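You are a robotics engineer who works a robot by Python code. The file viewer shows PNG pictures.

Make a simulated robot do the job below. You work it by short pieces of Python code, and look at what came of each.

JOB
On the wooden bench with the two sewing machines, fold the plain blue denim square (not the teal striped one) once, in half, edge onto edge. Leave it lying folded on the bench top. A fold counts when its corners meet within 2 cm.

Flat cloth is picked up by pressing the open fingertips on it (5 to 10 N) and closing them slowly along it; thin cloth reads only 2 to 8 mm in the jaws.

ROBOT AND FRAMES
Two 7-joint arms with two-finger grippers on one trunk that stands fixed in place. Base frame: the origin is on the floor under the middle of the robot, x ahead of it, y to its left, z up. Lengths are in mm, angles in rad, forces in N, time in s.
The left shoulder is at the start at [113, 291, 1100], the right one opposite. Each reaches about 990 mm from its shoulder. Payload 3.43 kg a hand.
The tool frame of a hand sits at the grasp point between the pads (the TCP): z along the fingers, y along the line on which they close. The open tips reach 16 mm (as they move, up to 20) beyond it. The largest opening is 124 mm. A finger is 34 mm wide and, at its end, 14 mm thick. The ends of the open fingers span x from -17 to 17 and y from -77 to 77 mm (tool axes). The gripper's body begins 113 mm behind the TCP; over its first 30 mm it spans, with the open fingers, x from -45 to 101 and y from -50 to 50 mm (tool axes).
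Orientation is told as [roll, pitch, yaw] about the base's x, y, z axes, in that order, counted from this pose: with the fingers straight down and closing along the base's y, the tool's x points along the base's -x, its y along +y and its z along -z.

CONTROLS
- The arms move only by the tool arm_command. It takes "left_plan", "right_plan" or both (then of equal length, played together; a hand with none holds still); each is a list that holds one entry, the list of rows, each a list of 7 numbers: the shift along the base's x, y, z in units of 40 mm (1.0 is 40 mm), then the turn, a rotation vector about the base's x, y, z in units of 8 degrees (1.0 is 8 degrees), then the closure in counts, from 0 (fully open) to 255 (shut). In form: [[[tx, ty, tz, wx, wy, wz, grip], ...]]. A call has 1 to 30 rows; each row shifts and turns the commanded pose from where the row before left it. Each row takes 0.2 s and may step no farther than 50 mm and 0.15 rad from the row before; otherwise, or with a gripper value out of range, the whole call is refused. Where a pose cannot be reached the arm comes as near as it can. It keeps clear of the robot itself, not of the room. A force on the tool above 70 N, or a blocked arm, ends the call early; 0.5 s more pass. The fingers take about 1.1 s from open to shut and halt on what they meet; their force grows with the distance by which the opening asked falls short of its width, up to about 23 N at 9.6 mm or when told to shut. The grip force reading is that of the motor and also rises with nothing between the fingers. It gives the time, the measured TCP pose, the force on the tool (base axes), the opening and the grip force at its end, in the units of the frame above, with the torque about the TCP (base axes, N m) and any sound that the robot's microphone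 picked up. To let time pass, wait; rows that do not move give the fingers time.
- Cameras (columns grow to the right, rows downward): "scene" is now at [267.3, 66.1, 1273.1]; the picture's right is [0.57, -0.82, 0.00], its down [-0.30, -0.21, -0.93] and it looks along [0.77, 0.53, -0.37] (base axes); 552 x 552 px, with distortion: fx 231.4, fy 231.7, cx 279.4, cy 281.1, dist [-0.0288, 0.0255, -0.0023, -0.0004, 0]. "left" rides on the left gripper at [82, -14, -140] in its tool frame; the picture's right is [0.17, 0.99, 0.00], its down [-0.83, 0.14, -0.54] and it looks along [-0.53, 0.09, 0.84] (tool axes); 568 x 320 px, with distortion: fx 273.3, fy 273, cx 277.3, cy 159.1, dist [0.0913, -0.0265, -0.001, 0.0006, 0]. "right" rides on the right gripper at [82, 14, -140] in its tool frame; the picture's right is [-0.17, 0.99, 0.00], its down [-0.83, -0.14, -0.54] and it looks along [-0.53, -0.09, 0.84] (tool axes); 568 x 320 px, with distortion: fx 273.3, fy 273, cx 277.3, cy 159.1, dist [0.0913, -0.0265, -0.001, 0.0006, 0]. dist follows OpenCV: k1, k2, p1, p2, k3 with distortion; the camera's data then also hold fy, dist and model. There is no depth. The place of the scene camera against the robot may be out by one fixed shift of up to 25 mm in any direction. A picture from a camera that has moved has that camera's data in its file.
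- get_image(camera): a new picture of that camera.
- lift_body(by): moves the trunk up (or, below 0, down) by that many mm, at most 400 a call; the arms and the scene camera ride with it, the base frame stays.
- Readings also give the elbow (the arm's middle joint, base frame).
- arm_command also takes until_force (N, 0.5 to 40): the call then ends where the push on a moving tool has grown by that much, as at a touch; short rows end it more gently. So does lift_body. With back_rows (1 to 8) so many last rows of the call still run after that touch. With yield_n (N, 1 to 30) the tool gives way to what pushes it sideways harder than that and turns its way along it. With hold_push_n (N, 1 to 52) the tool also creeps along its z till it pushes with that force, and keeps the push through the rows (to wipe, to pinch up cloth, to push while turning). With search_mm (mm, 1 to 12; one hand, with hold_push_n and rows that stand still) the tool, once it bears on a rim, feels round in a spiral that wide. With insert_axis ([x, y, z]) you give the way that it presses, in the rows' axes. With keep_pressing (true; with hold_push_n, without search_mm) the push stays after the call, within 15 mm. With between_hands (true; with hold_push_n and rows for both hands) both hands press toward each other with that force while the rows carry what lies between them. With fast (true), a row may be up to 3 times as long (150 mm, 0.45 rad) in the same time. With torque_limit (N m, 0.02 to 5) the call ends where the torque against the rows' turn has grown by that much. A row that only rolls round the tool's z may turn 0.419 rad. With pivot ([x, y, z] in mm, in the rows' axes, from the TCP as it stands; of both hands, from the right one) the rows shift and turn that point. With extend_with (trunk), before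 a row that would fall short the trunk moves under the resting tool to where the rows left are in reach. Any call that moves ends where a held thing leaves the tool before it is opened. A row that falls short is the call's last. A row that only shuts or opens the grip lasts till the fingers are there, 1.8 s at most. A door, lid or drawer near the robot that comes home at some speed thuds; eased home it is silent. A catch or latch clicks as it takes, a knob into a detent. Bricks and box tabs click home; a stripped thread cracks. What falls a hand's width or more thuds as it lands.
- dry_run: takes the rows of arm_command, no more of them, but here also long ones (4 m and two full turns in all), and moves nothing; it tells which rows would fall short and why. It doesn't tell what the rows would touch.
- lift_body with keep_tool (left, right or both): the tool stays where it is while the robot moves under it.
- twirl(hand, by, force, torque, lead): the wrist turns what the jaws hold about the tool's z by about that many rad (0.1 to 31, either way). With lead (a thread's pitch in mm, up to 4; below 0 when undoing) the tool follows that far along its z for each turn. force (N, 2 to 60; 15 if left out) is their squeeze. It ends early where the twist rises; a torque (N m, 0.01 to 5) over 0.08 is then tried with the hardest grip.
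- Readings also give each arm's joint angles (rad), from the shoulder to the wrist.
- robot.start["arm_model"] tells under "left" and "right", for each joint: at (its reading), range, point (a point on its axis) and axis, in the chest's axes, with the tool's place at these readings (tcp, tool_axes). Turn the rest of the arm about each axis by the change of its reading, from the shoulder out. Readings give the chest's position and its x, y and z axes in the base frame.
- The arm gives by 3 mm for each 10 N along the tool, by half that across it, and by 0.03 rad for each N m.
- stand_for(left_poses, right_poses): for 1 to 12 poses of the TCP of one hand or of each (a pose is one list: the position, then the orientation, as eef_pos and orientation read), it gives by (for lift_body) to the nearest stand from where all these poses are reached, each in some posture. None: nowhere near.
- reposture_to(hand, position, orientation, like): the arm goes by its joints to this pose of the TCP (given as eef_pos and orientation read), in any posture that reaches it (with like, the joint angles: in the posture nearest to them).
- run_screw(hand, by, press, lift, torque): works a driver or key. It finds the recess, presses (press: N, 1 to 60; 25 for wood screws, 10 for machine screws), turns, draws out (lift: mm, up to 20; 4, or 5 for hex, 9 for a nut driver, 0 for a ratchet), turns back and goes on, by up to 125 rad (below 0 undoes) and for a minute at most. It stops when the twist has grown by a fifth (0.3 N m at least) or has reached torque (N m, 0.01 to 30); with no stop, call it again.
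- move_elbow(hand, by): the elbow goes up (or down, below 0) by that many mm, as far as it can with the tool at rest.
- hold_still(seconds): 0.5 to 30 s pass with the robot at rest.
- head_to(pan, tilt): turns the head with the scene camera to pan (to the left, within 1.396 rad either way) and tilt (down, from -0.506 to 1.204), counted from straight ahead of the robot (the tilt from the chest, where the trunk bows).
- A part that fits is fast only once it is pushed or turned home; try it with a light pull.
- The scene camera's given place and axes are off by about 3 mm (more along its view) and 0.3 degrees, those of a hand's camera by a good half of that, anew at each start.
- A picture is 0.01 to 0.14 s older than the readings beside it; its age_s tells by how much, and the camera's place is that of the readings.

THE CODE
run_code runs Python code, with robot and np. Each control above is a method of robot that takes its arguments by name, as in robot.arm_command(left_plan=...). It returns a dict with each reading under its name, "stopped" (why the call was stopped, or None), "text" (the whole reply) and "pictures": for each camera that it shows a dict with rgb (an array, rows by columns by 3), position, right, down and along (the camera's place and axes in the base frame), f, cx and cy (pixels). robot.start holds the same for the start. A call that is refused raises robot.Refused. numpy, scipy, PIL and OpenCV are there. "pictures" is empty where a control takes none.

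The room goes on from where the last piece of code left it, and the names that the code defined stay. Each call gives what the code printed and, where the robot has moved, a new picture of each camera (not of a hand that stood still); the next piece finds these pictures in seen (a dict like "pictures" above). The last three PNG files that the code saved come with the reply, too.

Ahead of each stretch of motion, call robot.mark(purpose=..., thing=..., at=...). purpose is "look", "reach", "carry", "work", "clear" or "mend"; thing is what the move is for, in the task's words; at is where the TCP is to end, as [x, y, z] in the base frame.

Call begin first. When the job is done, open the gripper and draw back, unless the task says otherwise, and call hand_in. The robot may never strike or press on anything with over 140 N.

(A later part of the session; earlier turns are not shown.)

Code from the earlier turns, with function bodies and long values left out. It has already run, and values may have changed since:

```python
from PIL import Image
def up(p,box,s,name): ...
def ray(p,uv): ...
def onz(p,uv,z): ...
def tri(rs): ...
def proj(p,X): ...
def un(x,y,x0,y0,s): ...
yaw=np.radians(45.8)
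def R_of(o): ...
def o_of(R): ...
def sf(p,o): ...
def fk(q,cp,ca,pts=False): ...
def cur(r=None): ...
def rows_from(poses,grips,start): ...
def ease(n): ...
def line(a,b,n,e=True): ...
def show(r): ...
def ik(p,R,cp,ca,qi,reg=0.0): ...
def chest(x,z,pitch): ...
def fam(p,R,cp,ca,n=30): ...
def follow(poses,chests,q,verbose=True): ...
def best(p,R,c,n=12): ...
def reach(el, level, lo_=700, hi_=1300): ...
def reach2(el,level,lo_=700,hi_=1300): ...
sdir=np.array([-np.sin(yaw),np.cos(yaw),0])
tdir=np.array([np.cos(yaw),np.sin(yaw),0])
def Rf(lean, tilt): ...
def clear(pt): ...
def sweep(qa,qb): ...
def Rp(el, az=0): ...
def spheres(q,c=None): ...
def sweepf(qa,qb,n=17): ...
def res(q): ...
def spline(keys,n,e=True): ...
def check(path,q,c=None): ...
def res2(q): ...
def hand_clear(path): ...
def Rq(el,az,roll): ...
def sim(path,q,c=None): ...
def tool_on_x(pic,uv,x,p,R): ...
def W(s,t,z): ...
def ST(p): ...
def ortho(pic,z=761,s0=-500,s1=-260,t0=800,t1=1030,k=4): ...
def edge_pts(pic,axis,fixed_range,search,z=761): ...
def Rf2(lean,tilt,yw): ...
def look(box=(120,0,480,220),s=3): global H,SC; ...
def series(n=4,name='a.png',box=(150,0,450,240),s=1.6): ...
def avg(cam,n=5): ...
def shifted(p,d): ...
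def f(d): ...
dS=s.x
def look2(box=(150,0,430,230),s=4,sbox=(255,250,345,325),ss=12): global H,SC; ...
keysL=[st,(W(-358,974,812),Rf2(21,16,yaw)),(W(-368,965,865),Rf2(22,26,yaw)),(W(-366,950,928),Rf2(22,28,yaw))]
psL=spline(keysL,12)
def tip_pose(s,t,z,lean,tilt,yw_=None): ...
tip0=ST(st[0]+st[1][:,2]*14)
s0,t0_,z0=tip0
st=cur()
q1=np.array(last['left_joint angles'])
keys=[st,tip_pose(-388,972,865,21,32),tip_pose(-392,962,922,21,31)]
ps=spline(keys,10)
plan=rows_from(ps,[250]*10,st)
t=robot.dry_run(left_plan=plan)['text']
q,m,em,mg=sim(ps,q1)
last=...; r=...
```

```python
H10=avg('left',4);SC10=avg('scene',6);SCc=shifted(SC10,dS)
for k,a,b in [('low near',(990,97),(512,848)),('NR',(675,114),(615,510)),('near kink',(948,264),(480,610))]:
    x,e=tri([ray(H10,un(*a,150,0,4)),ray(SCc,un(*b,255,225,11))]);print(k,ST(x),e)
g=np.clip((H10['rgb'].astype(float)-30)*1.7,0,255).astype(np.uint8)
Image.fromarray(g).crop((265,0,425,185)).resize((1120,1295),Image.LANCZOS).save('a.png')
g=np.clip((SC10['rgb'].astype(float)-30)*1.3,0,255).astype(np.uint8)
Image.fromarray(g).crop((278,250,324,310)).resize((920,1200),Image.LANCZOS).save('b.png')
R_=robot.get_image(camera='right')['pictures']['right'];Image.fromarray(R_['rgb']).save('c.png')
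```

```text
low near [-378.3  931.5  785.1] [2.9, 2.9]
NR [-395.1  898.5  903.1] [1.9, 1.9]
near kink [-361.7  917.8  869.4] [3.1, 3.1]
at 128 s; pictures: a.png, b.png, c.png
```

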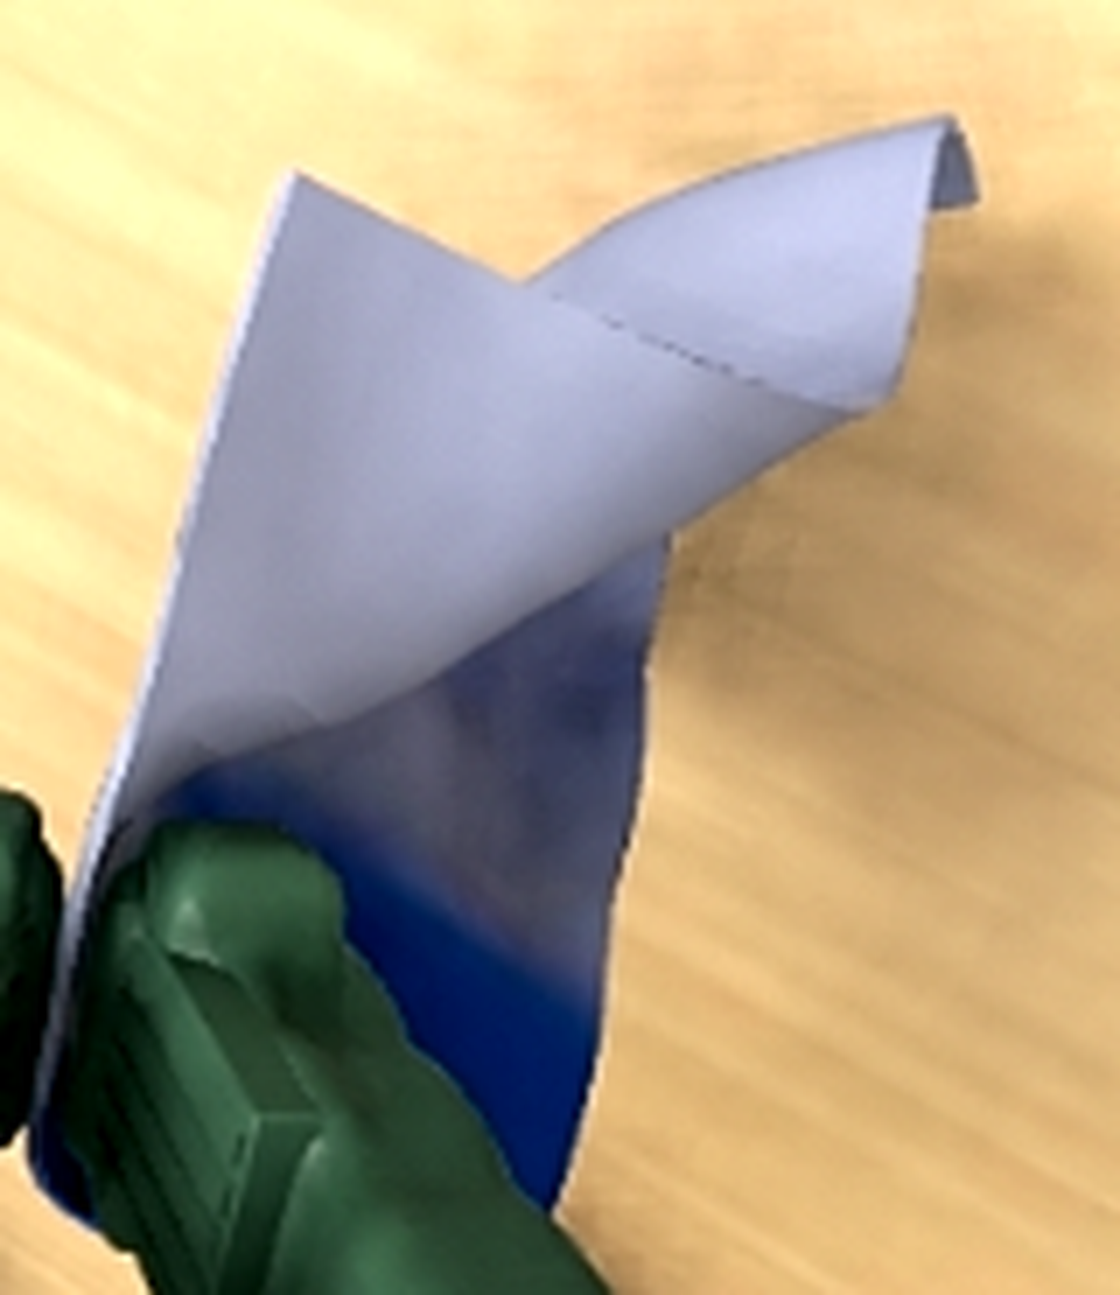

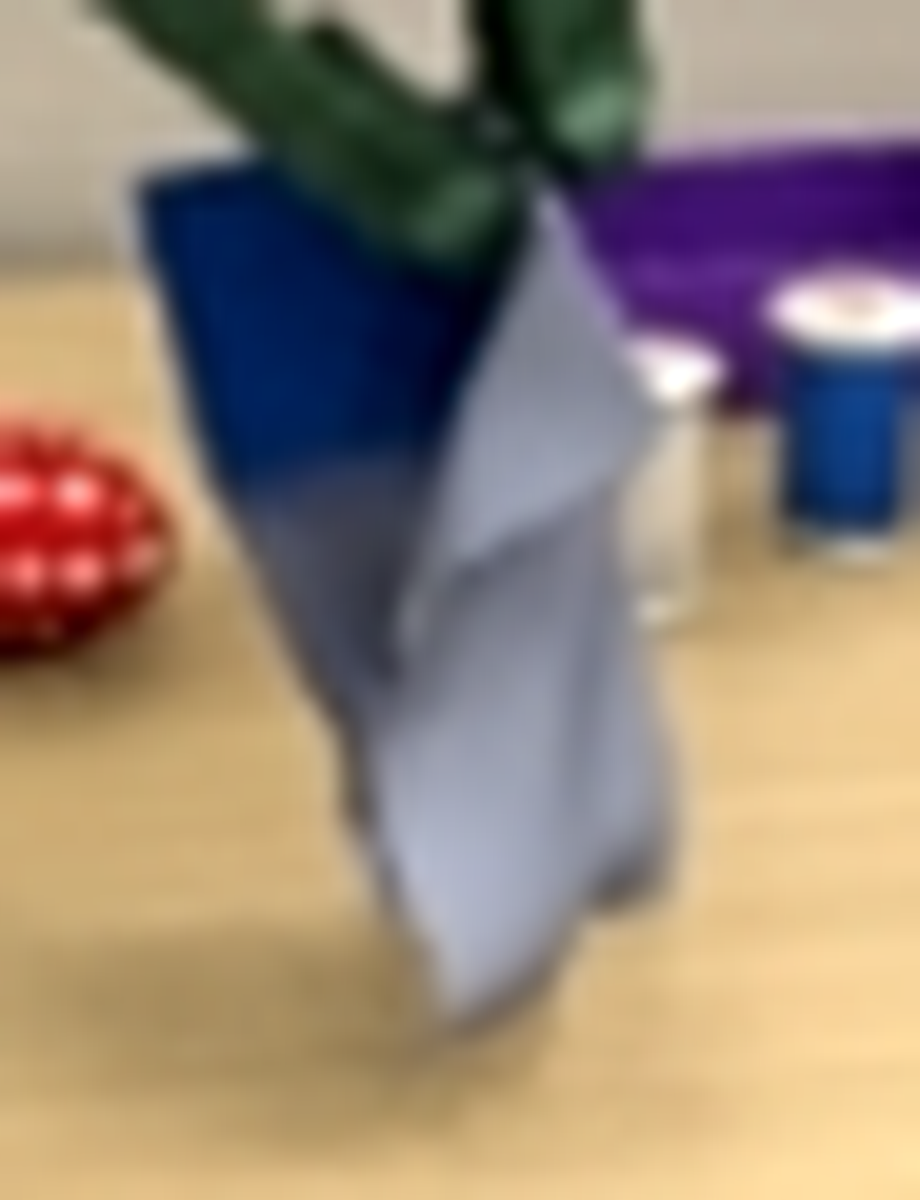

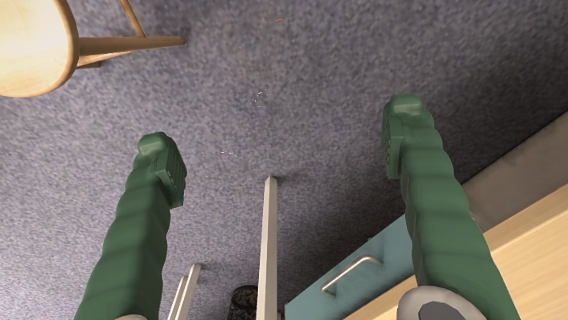

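```python
def on_t(pic,uv,t):
    o,d=ray(pic,uv);return o+d*(t-o@tdir)/(d@tdir)
def on_s(pic,uv,s):
    o,d=ray(pic,uv);return o+d*(s-o@sdir)/(d@sdir)
for n_,uv in [('low near',(455,1035)),('low right',(610,915)),('low right2',(672,880)),('FR',(135,180)),('blue end',(240,505)),('sliver top',(340,740)),('sliver low',(350,820)),('NR',(660,420))]:
    print(n_,[ST(on_t(SCc,un(*uv,278,250,20),t)).tolist() for t in (900,930,960,990,1020)])
print()
for n_,uv in [('tip',(950,118)),('flap corner',(978,205)),('flap edge',(932,210)),('kink',(890,400)),('sil',(620,218)),('sil2',(522,285)),('far edge',(672,535)),('far blue',(600,1010)),('NR',(295,172))]:
    print(n_,[ST(onz(H10,un(*uv,265,0,7),z)).tolist() for z in (765,780,800,830,860,900)])
# check of the two cameras against each other at the fingertips
p,R=cur();print(proj(SCc,[p+R@np.array(v) for v in [(15,10,15),(15,-10,15)]])*20-np.array([278,250])*20+10)
```

```text
low near [[-368.9, 900.0, 802.6], [-378.0, 930.0, 787.1], [-387.1, 960.0, 771.5], [-396.2, 990.0, 756.0], [-405.3, 1020.0, 740.4]]
low right [[-393.8, 900.0, 821.4], [-404.0, 930.0, 806.8], [-414.3, 960.0, 792.1], [-424.6, 990.0, 777.4], [-434.8, 1020.0, 762.8]]
low right2 [[-403.8, 900.0, 826.6], [-414.5, 930.0, 812.2], [-425.3, 960.0, 797.8], [-436.0, 990.0, 783.4], [-446.7, 1020.0, 768.9]]
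FR [[-315.6, 900.0, 946.3], [-322.2, 930.0, 937.5], [-328.8, 960.0, 928.8], [-335.3, 990.0, 920.0], [-341.9, 1020.0, 911.2]]
blue end [[-332.2, 900.0, 894.9], [-339.5, 930.0, 883.7], [-346.9, 960.0, 872.5], [-354.2, 990.0, 861.3], [-361.6, 1020.0, 850.1]]
sliver top [[-348.7, 900.0, 855.2], [-356.8, 930.0, 842.2], [-364.9, 960.0, 829.1], [-373.1, 990.0, 816.0], [-381.2, 1020.0, 802.9]]
sliver low [[-350.6, 900.0, 841.6], [-358.8, 930.0, 827.9], [-367.1, 960.0, 814.2], [-375.3, 990.0, 800.5], [-383.5, 1020.0, 786.7]]
NR [[-397.7, 900.0, 904.0], [-408.2, 930.0, 893.2], [-418.7, 960.0, 882.5], [-429.1, 990.0, 871.7], [-439.6, 1020.0, 860.9]]

tip [[-378.6, 934.8, 765.0], [-376.7, 928.9, 780.0], [-374.1, 921.0, 800.0], [-370.2, 909.1, 830.0], [-366.3, 897.3, 860.0], [-361.1, 881.4, 900.0]]
flap corner [[-370.7, 942.1, 765.0], [-369.2, 935.7, 780.0], [-367.2, 927.2, 800.0], [-364.2, 914.6, 830.0], [-361.2, 901.9, 860.0], [-357.2, 885.0, 900.0]]
flap edge [[-375.3, 944.6, 765.0], [-373.5, 938.1, 780.0], [-371.2, 929.5, 800.0], [-367.7, 916.5, 830.0], [-364.1, 903.5, 860.0], [-359.5, 886.2, 900.0]]
kink [[-368.3, 967.3, 765.0], [-366.9, 959.5, 780.0], [-365.1, 949.1, 800.0], [-362.4, 933.6, 830.0], [-359.6, 918.0, 860.0], [-356.0, 897.3, 900.0]]
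sil [[-411.8, 961.1, 765.0], [-408.0, 953.7, 780.0], [-402.9, 943.8, 800.0], [-395.2, 928.9, 830.0], [-387.5, 914.1, 860.0], [-377.3, 894.3, 900.0]]
sil2 [[-421.6, 975.1, 765.0], [-417.2, 966.9, 780.0], [-411.3, 955.9, 800.0], [-402.5, 939.5, 830.0], [-393.8, 923.0, 860.0], [-382.0, 901.1, 900.0]]
far edge [[-386.4, 998.5, 765.0], [-384.0, 989.0, 780.0], [-380.8, 976.2, 800.0], [-376.0, 957.1, 830.0], [-371.2, 938.0, 860.0], [-364.9, 912.5, 900.0]]
far blue [[-359.6, 1089.7, 765.0], [-358.8, 1074.9, 780.0], [-357.6, 1055.3, 800.0], [-355.9, 1025.8, 830.0], [-354.1, 996.3, 860.0], [-351.8, 957.0, 900.0]]
NR [[-460.3, 975.4, 765.0], [-453.7, 967.1, 780.0], [-444.9, 956.1, 800.0], [-431.7, 939.7, 830.0], [-418.6, 923.2, 860.0], [-401.0, 901.2, 900.0]]
[[500.4589416  268.59329422]
 [605.62079515 201.13576542]]
at 128 s; pictures: none, as the robot has not moved
```

```python
st=cur();q1=np.array(last['left_joint angles']);c1=(last['chest position'],last['chest axes'])
keys=[st,tip_pose(-362,942,915,21,28),tip_pose(-372,938,890,21,27),tip_pose(-410,938,862,21,26),tip_pose(-462,938,838,21,26)]
ps=spline(keys,16)
plan=rows_from(ps,[250]*16,st);t=robot.dry_run(left_plan=plan)['text'];print(t);q,m,em,mg=sim(ps,q1);print(m,em,mg);print(np.array([ST(p+R[:,2]*14) for p,R in ps]))
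if 'short' not in t and m[0]>35 and m[2]>35:
    robot.mark(purpose="work",thing="lay the lower half of the denim square flat on the bench",at=[float(v) for v in ps[-1][0]])
    r=robot.arm_command(left_plan=plan);last=r;show(r);print(ST(cur()[0]))
    look2(box=(220,0,540,240),s=4,sbox=(255,245,355,335),ss=11)
```

```text
every row is in reach
[ 69.57221448 214.21291174  78.23621259] 1.078418269740167e-06 0.14062655951943914
[[-385.1  958.7  924.2]
 [-376.9  953.7  923.5]
 [-368.8  948.3  921.7]
 [-362.9  943.3  917.3]
 [-362.4  939.9  908.5]
 [-367.8  938.3  896.3]
 [-376.6  937.8  884.4]
 [-386.9  937.7  875.2]
 [-398.1  937.8  868.1]
 [-409.6  938.   862.2]
 [-420.8  938.1  856.8]
 [-431.3  938.1  851.9]
 [-440.9  938.1  847.5]
 [-449.3  938.1  843.7]
 [-456.4  938.   840.5]
 [-462.   938.   838. ]]
stopped None
time_s 131.2
left_eef_pos [976.6, 349.9, 848.8]
left_orientation [-0.486, -0.329, 0.97]
left_ft_force [0.2, 0.8, 0.0]
left_torque [0.01, 0.01, 0.0]
left_finger_gap 2.4
left_grip_force 0.2
left_joint angles [2.091, 0.072, 0.126, 0.846, -0.183, -1.583, 0.941]
left_elbow [530.2, 321.9, 885.2]
[-456.2  931.7  848.8]
at 131 s; pictures: scene, left, a.png, b.png
```

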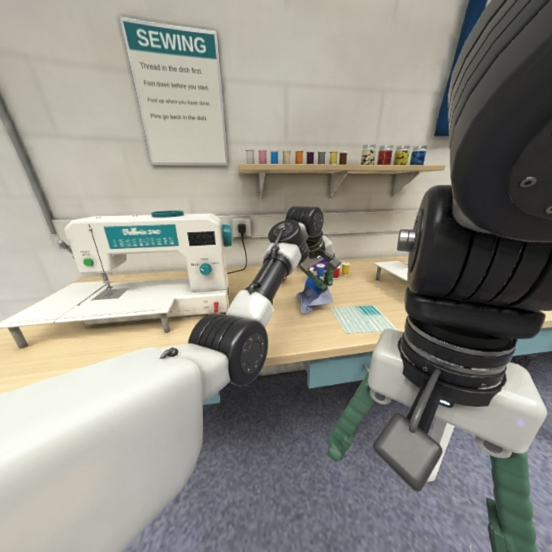

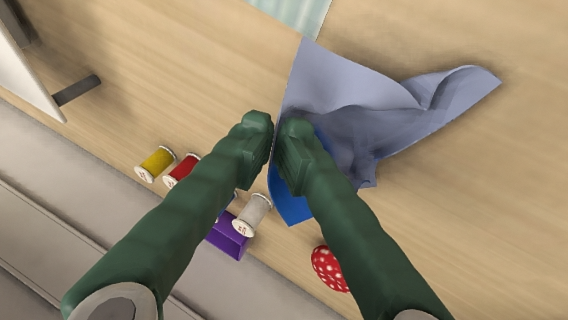

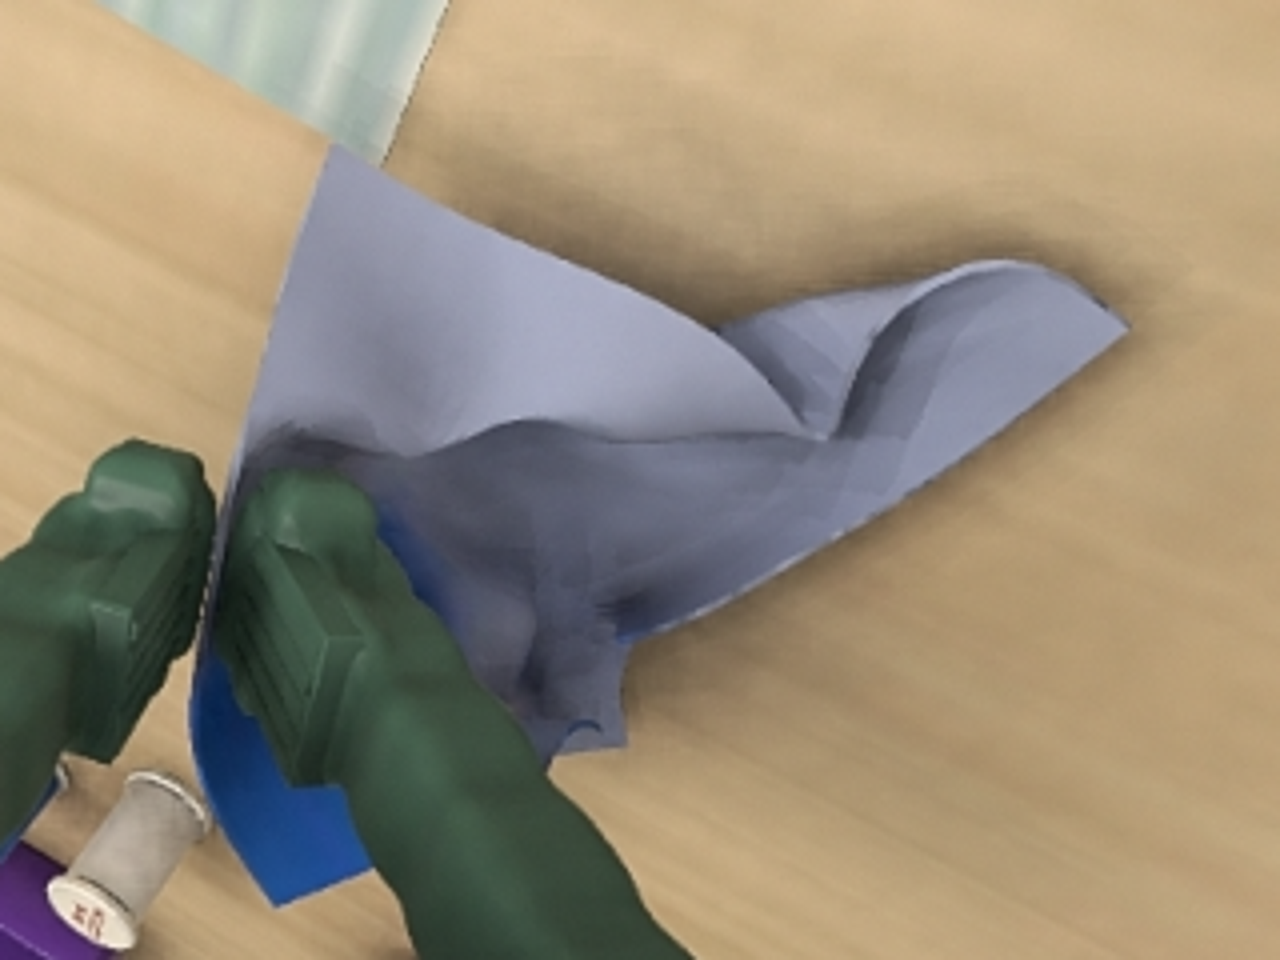

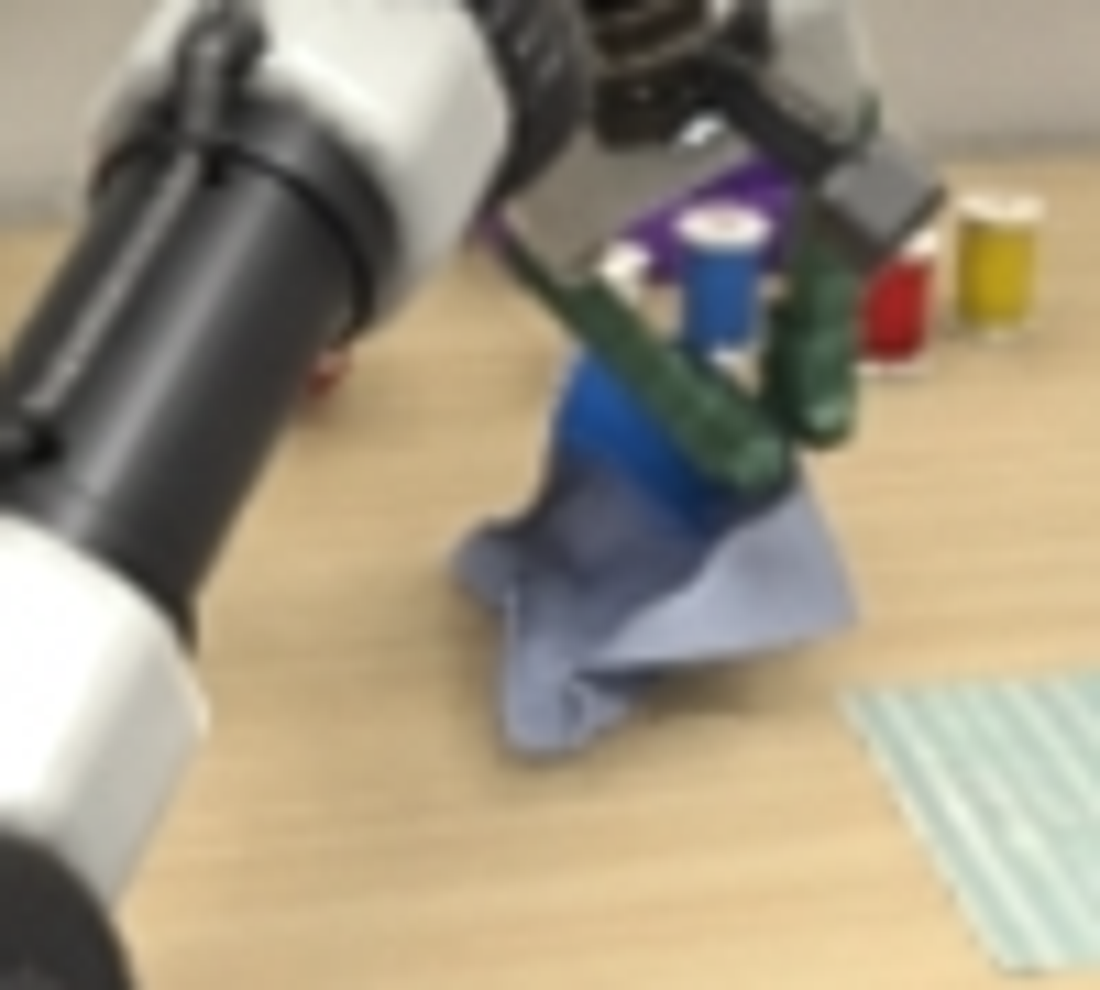

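```python
H11=avg('left',4);SC11=avg('scene',5);SCc=shifted(SC11,dS)
def en(im,a=30,b=1.5): return np.clip((im.astype(float)-a)*b,0,255).astype(np.uint8)
Image.fromarray(np.hstack([en(ortho(H11,z=763,s0=-480,s1=-320,t0=860,t1=1050,k=4.5)),en(ortho(SCc,z=763,s0=-480,s1=-320,t0=860,t1=1050,k=4.5),30,1.3)])).save('a.png')
Image.fromarray(en(H11['rgb'])).crop((300,50,510,210)).resize((1470,1120),Image.LANCZOS).save('b.png')
for k,a,b in [('NL',(1130,328),(510,750)),('NR',(333,143),(858,622)),('kink',(825,440),(580,672)),('FL',(627,745),(450,560))]:
    x,e=tri([ray(H11,un(*a,220,0,4)),ray(SCc,un(*b,255,245,11))]);print(k,ST(x),e,ST(onz(H11,un(*a,220,0,4),762)))
```

```text
NL [-368.4  885.8  768.8] [0.3, 0.3] [-366.6  888.7  762. ]
NR [-475.6  890.2  797.6] [0.8, 0.8] [-488.7  910.6  762. ]
kink [-394.1  909.   781.3] [2.2, 2.2] [-388.5  923.3  762. ]
FL [-381.6 1005.1  773.7] [0.0, 0.0] [-378.7 1018.7  762. ]
at 131 s; pictures: a.png, b.png
```

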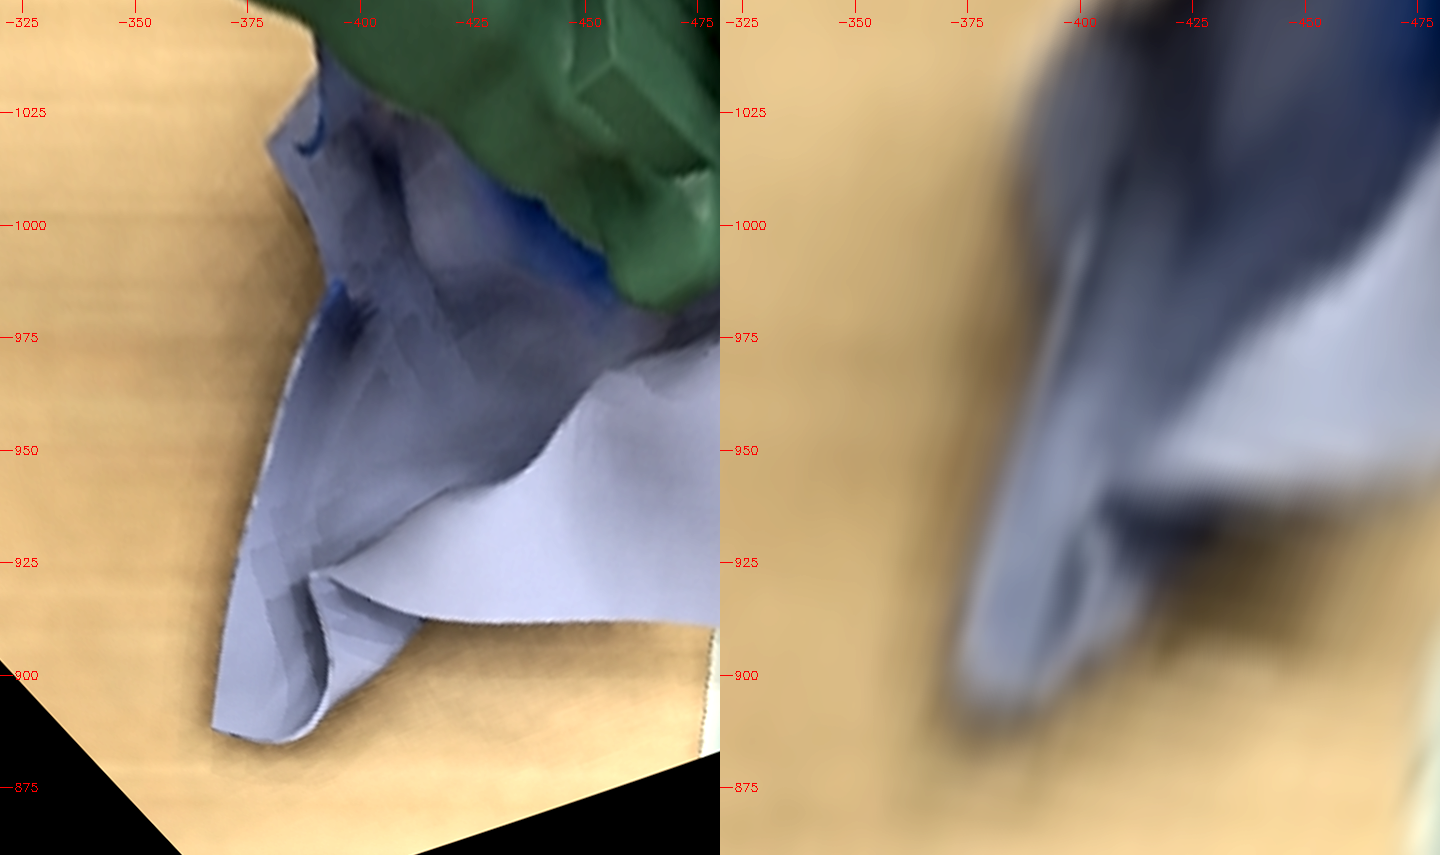

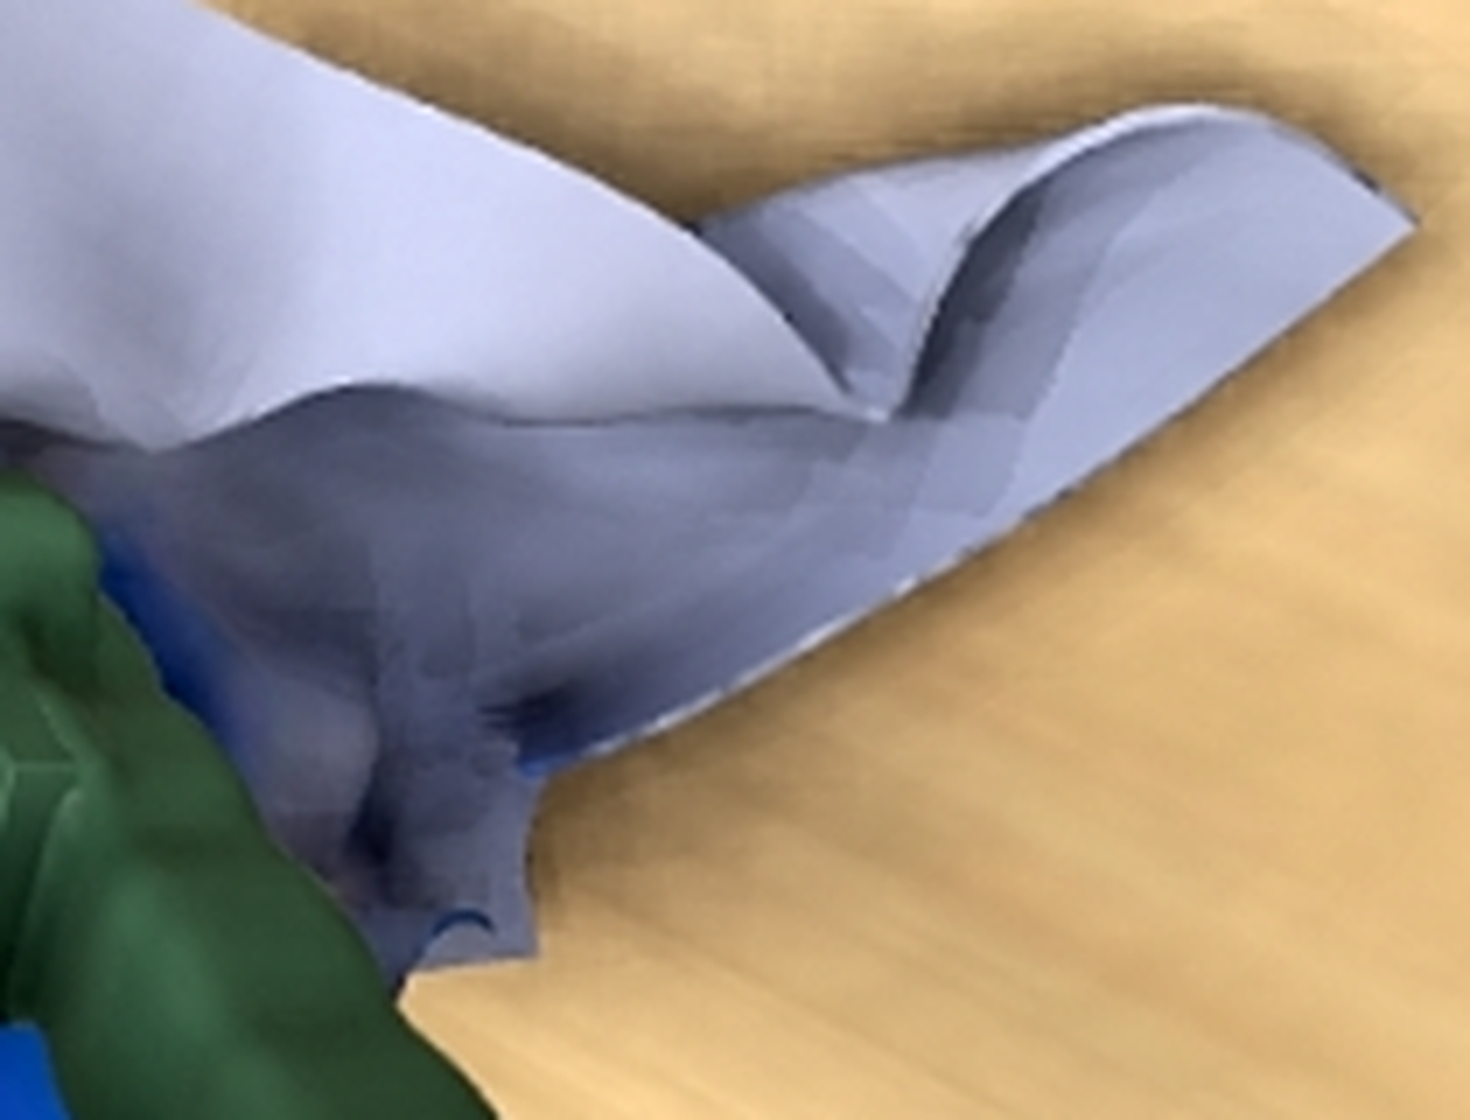

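```python
st=cur();q1=np.array(last['left_joint angles']);c1=(last['chest position'],last['chest axes'])
keys=[st,tip_pose(-495,960,810,21,36),tip_pose(-526,978,786,21,46)]
ps=spline(keys,10)
plan=rows_from(ps,[250]*10,st);t=robot.dry_run(left_plan=plan)['text'];print(t);q,m,em,mg=sim(ps,q1);print(m,em,mg,q.round(2))
def lowest(p,R,gap=2.4):
    pts=[(17,gap/2+17,17),(17,-gap/2-17,17),(28,55,-113),(28,-55,-113),(12,52,-100),(82+25,-14+25,-140+20),(82+25,-14-25,-140+20)]
    return [round((p+R@np.array(v))[2]-761) for v in pts]
print(lowest(*ps[-1]))
if 'short' not in t and m[0]>35 and m[2]>35 and q[3]>0.38:
    robot.mark(purpose="work",thing="pull the denim square out flat",at=[float(v) for v in ps[-1][0]])
    r=robot.arm_command(left_plan=plan);last=r;show(r);print(ST(cur()[0]))
    look2(box=(230,0,568,260),s=4,sbox=(265,255,365,335),ss=11)
```

```text
every row is in reach
[108.4528292  220.65380564  83.03985958] 1.247653732647397e-06 0.4493900563338318 [ 2.07  0.06  0.37  0.62 -0.21 -1.11  0.89]
[6, 32, 61, 140, 59, 77, 113]
stopped None
time_s 133.7
left_eef_pos [1050.1, 337.2, 795.5]
left_orientation [-0.833, -0.254, 1.065]
left_ft_force [1.1, 0.2, -0.1]
left_torque [0.03, 0.01, 0.01]
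left_finger_gap 2.4
left_grip_force 0.1
left_joint angles [2.073, 0.068, 0.349, 0.604, -0.246, -1.107, 0.923]
left_elbow [530.6, 327.8, 876.4]
[-517.7  973.8  795.5]
at 134 s; pictures: scene, left, a.png, b.png
```

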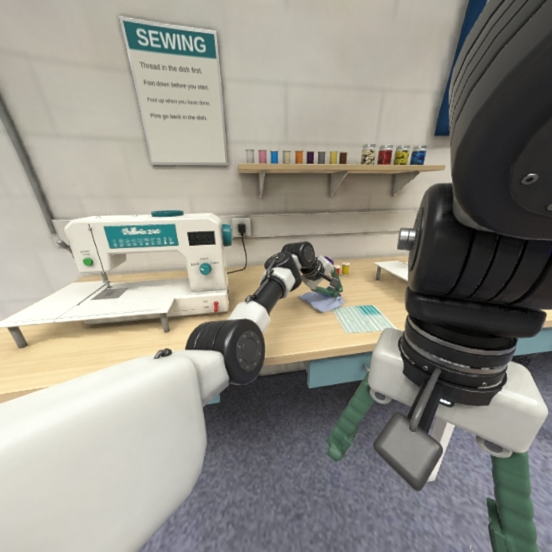

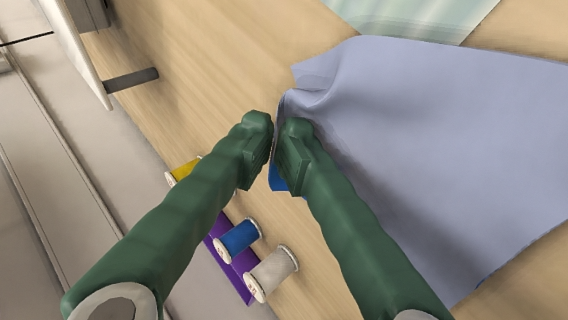

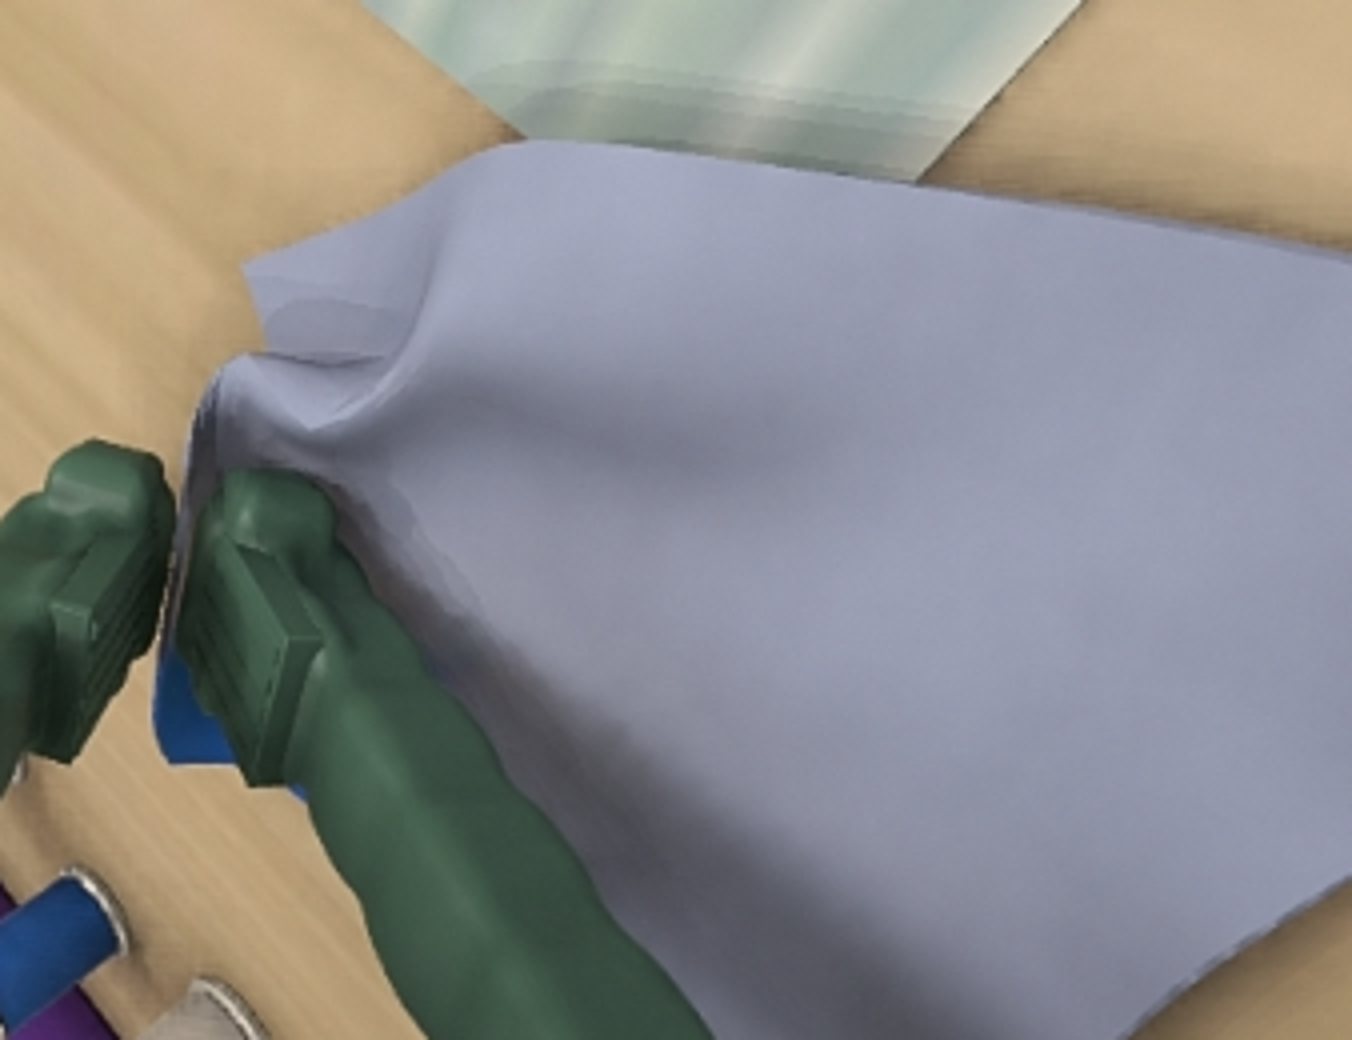

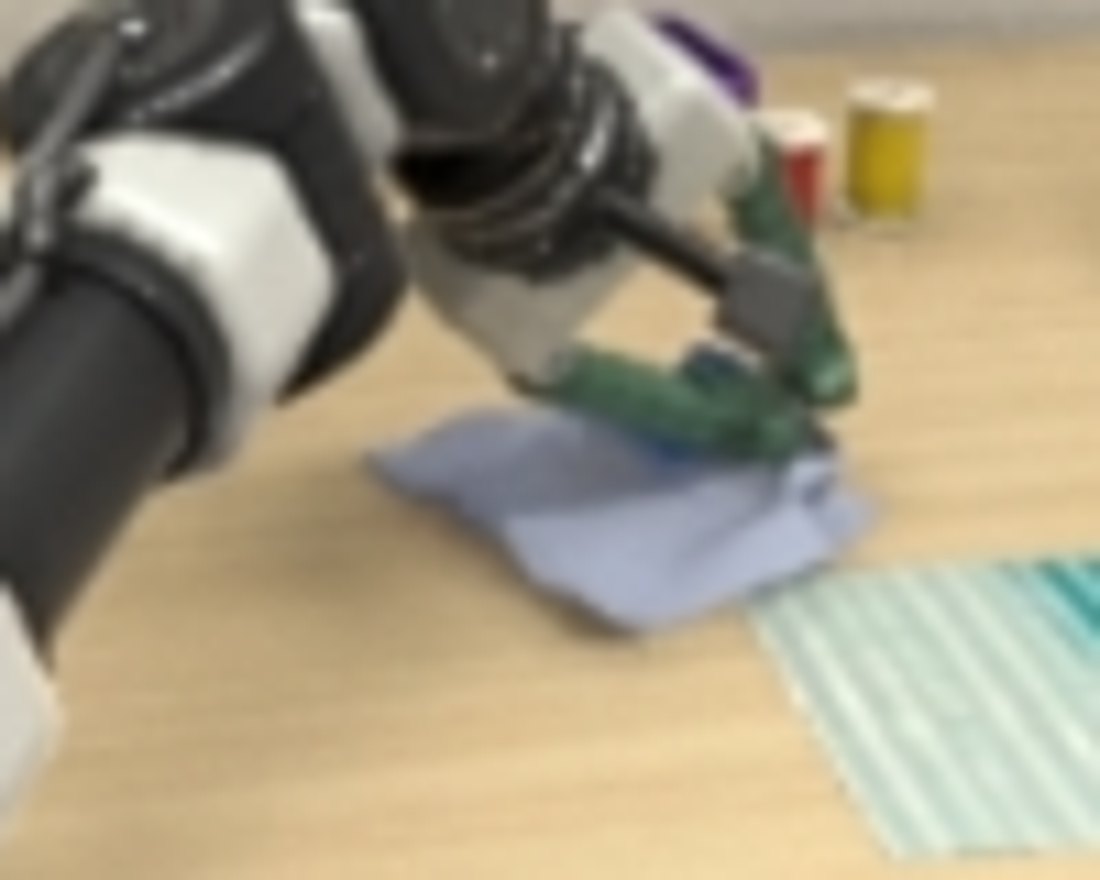

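```python
H12=avg('left',4);SC12=avg('scene',6);SCc=shifted(SC12,dS)
Image.fromarray(np.hstack([en(ortho(H12,z=763,s0=-560,s1=-340,t0=860,t1=1090,k=3.5)),en(ortho(SCc,z=763,s0=-560,s1=-340,t0=860,t1=1090,k=3.5),30,1.3)])).save('a.png')
Image.fromarray(en(SC12['rgb'],30,1.3)).crop((292,278,352,320)).resize((1320,924),Image.LANCZOS).save('b.png')
Image.fromarray(en(H12['rgb'])).resize((1420,800),Image.LANCZOS).save('c.png')
for k,b in [('NL',(638,635)),('FL',(365,460)),('NR',(875,512)),('far hump',(470,412))]:
    print(k,ST(onz(SCc,un(*b,265,255,11),762)))
print('NR',ST(tri([ray(H12,un(242,265,230,0,4)),ray(SCc,un(875,512,265,255,11))])[0]))
```

```text
NL [-441.4  885.6  762. ]
FL [-394.3 1018.2  762. ]
NR [-546.7  947.4  762. ]
far hump [-441.2 1049.3  762. ]
NR [-546.6  945.7  763.4]
at 134 s; pictures: a.png, b.png, c.png
```

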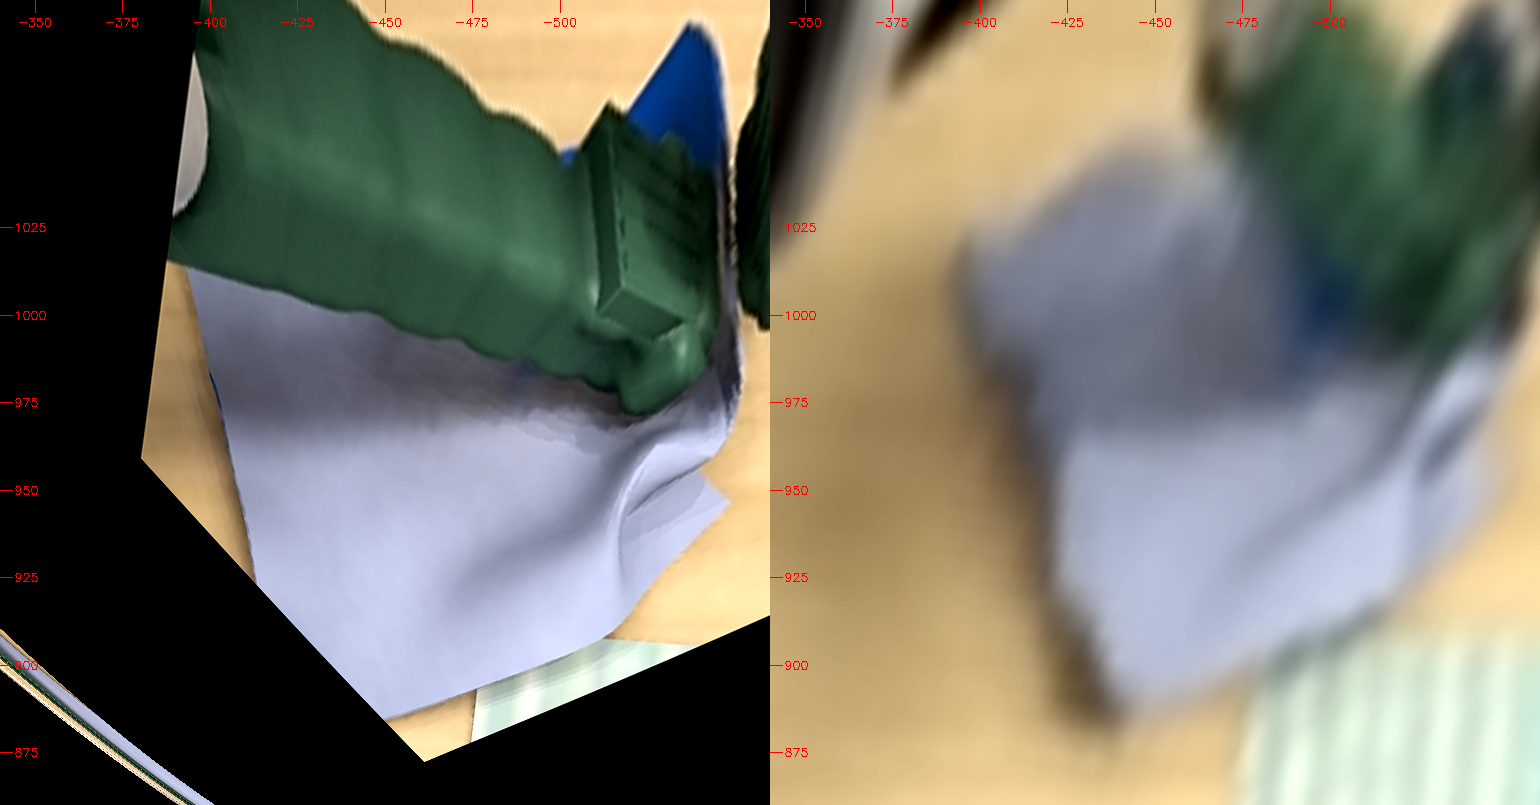

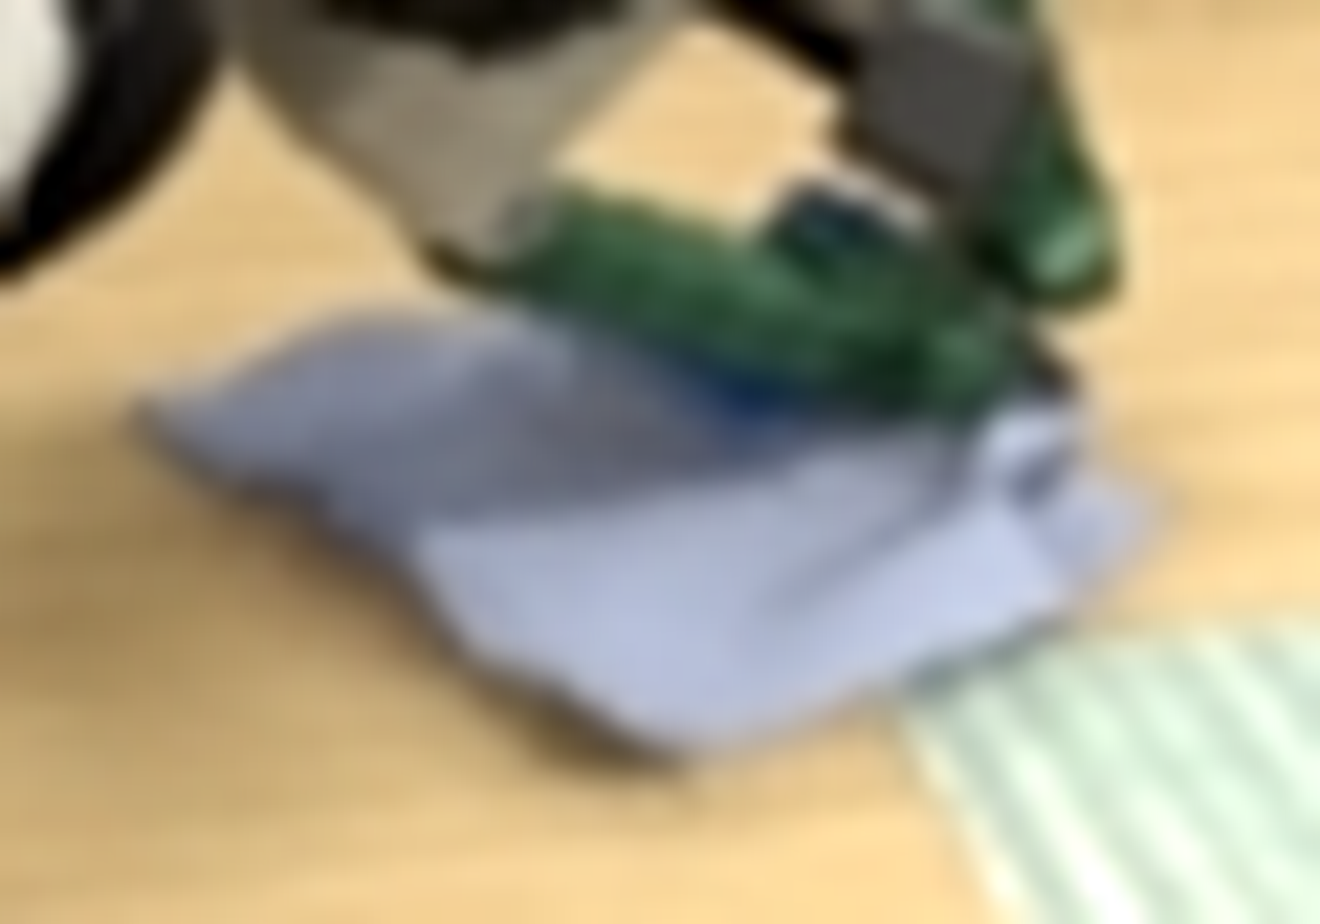

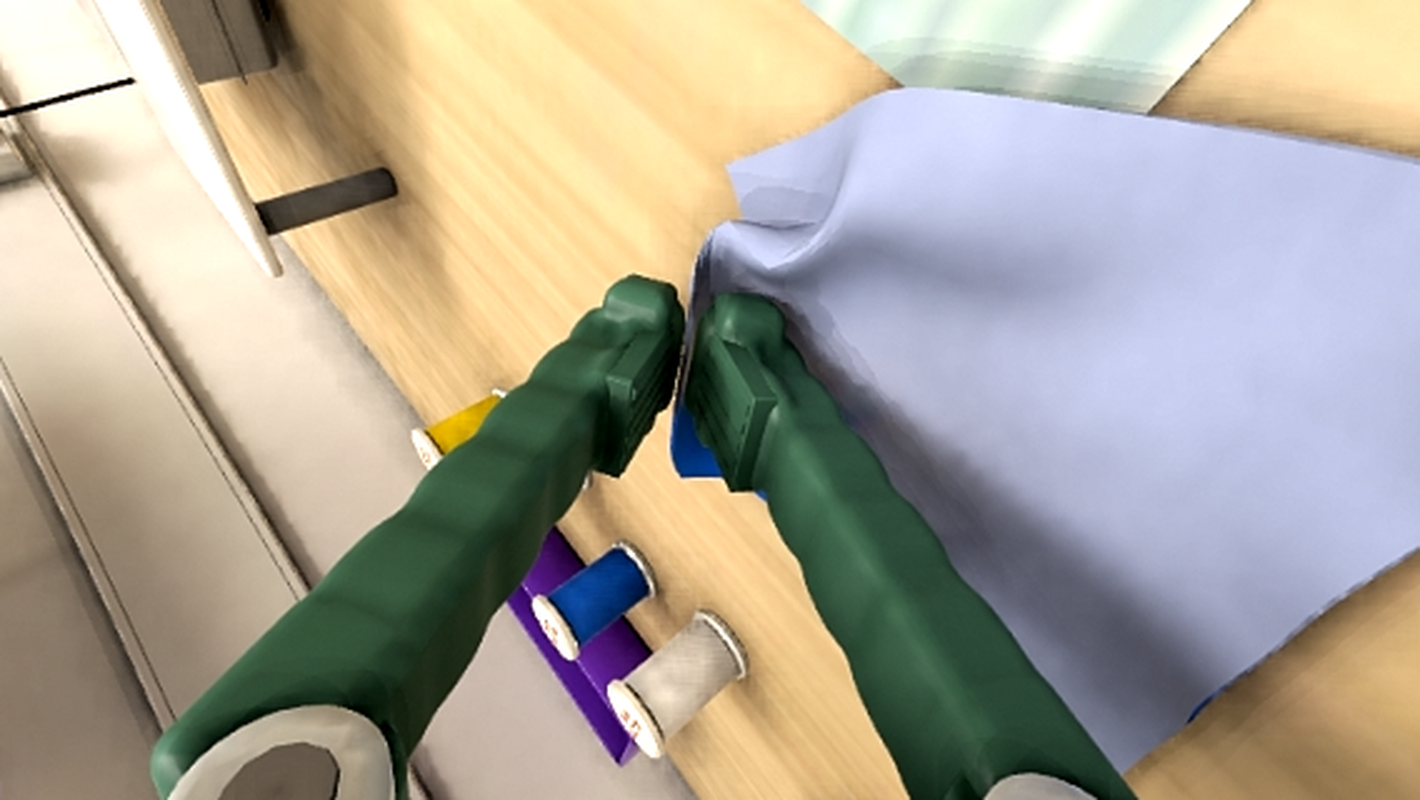

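```python
st=cur();q1=np.array(last['left_joint angles']);c1=(last['chest position'],last['chest axes'])
tipw=st[0]+st[1][:,2]*14;T0=ST(tipw);print(T0)
ud=np.array([0.945,-0.327])
def fp(u,h,tilt,yw_deg,lean=21): return tip_pose(T0[0]+u*ud[0],T0[1]+u*ud[1],761+h,lean,tilt,np.radians(yw_deg))
keys=[st,fp(8,44,40,52),fp(28,58,36,58),fp(56,61,36,62)]
ps=spline(keys,10)
plan=rows_from(ps,[250]*10,st);t=robot.dry_run(left_plan=plan)['text'];print(t);q,m,em,mg=sim(ps+[fp(85,45,40,62),fp(108,26,44,62),fp(150,60,44,62)],q1);print(m,em,mg,q.round(2))
if 'short' not in t and m[0]>35 and m[2]>25:
    robot.mark(purpose="work",thing="fold the plain blue denim square in half",at=[float(v) for v in fp(108,26,44,62)[0]])
    r=robot.arm_command(left_plan=plan);last=r;show(r);print(ST(cur()[0]))
    look2(box=(200,0,540,260),s=4,sbox=(265,255,365,335),ss=11)
```

```text
[-527.1  978.8  786.4]
every row is in reach
[105.72643871 212.36854294  30.07693656] 4.904860133084263e-06 0.41078008856289716 [ 1.73  0.04  0.23  1.48 -0.03 -1.6   1.01]
stopped None
time_s 136.1
left_eef_pos [1000.1, 357.4, 831.7]
left_orientation [-0.664, -0.293, 1.305]
left_ft_force [-0.3, 0.3, 0.5]
left_torque [0.0, -0.01, -0.02]
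left_finger_gap 2.4
left_grip_force 0.2
left_joint angles [2.002, 0.07, 0.021, 0.927, 0.04, -1.429, 1.091]
left_elbow [523.9, 319.2, 850.3]
[-467.8  953.5  831.7]
at 136 s; pictures: scene, left, a.png, b.png
```

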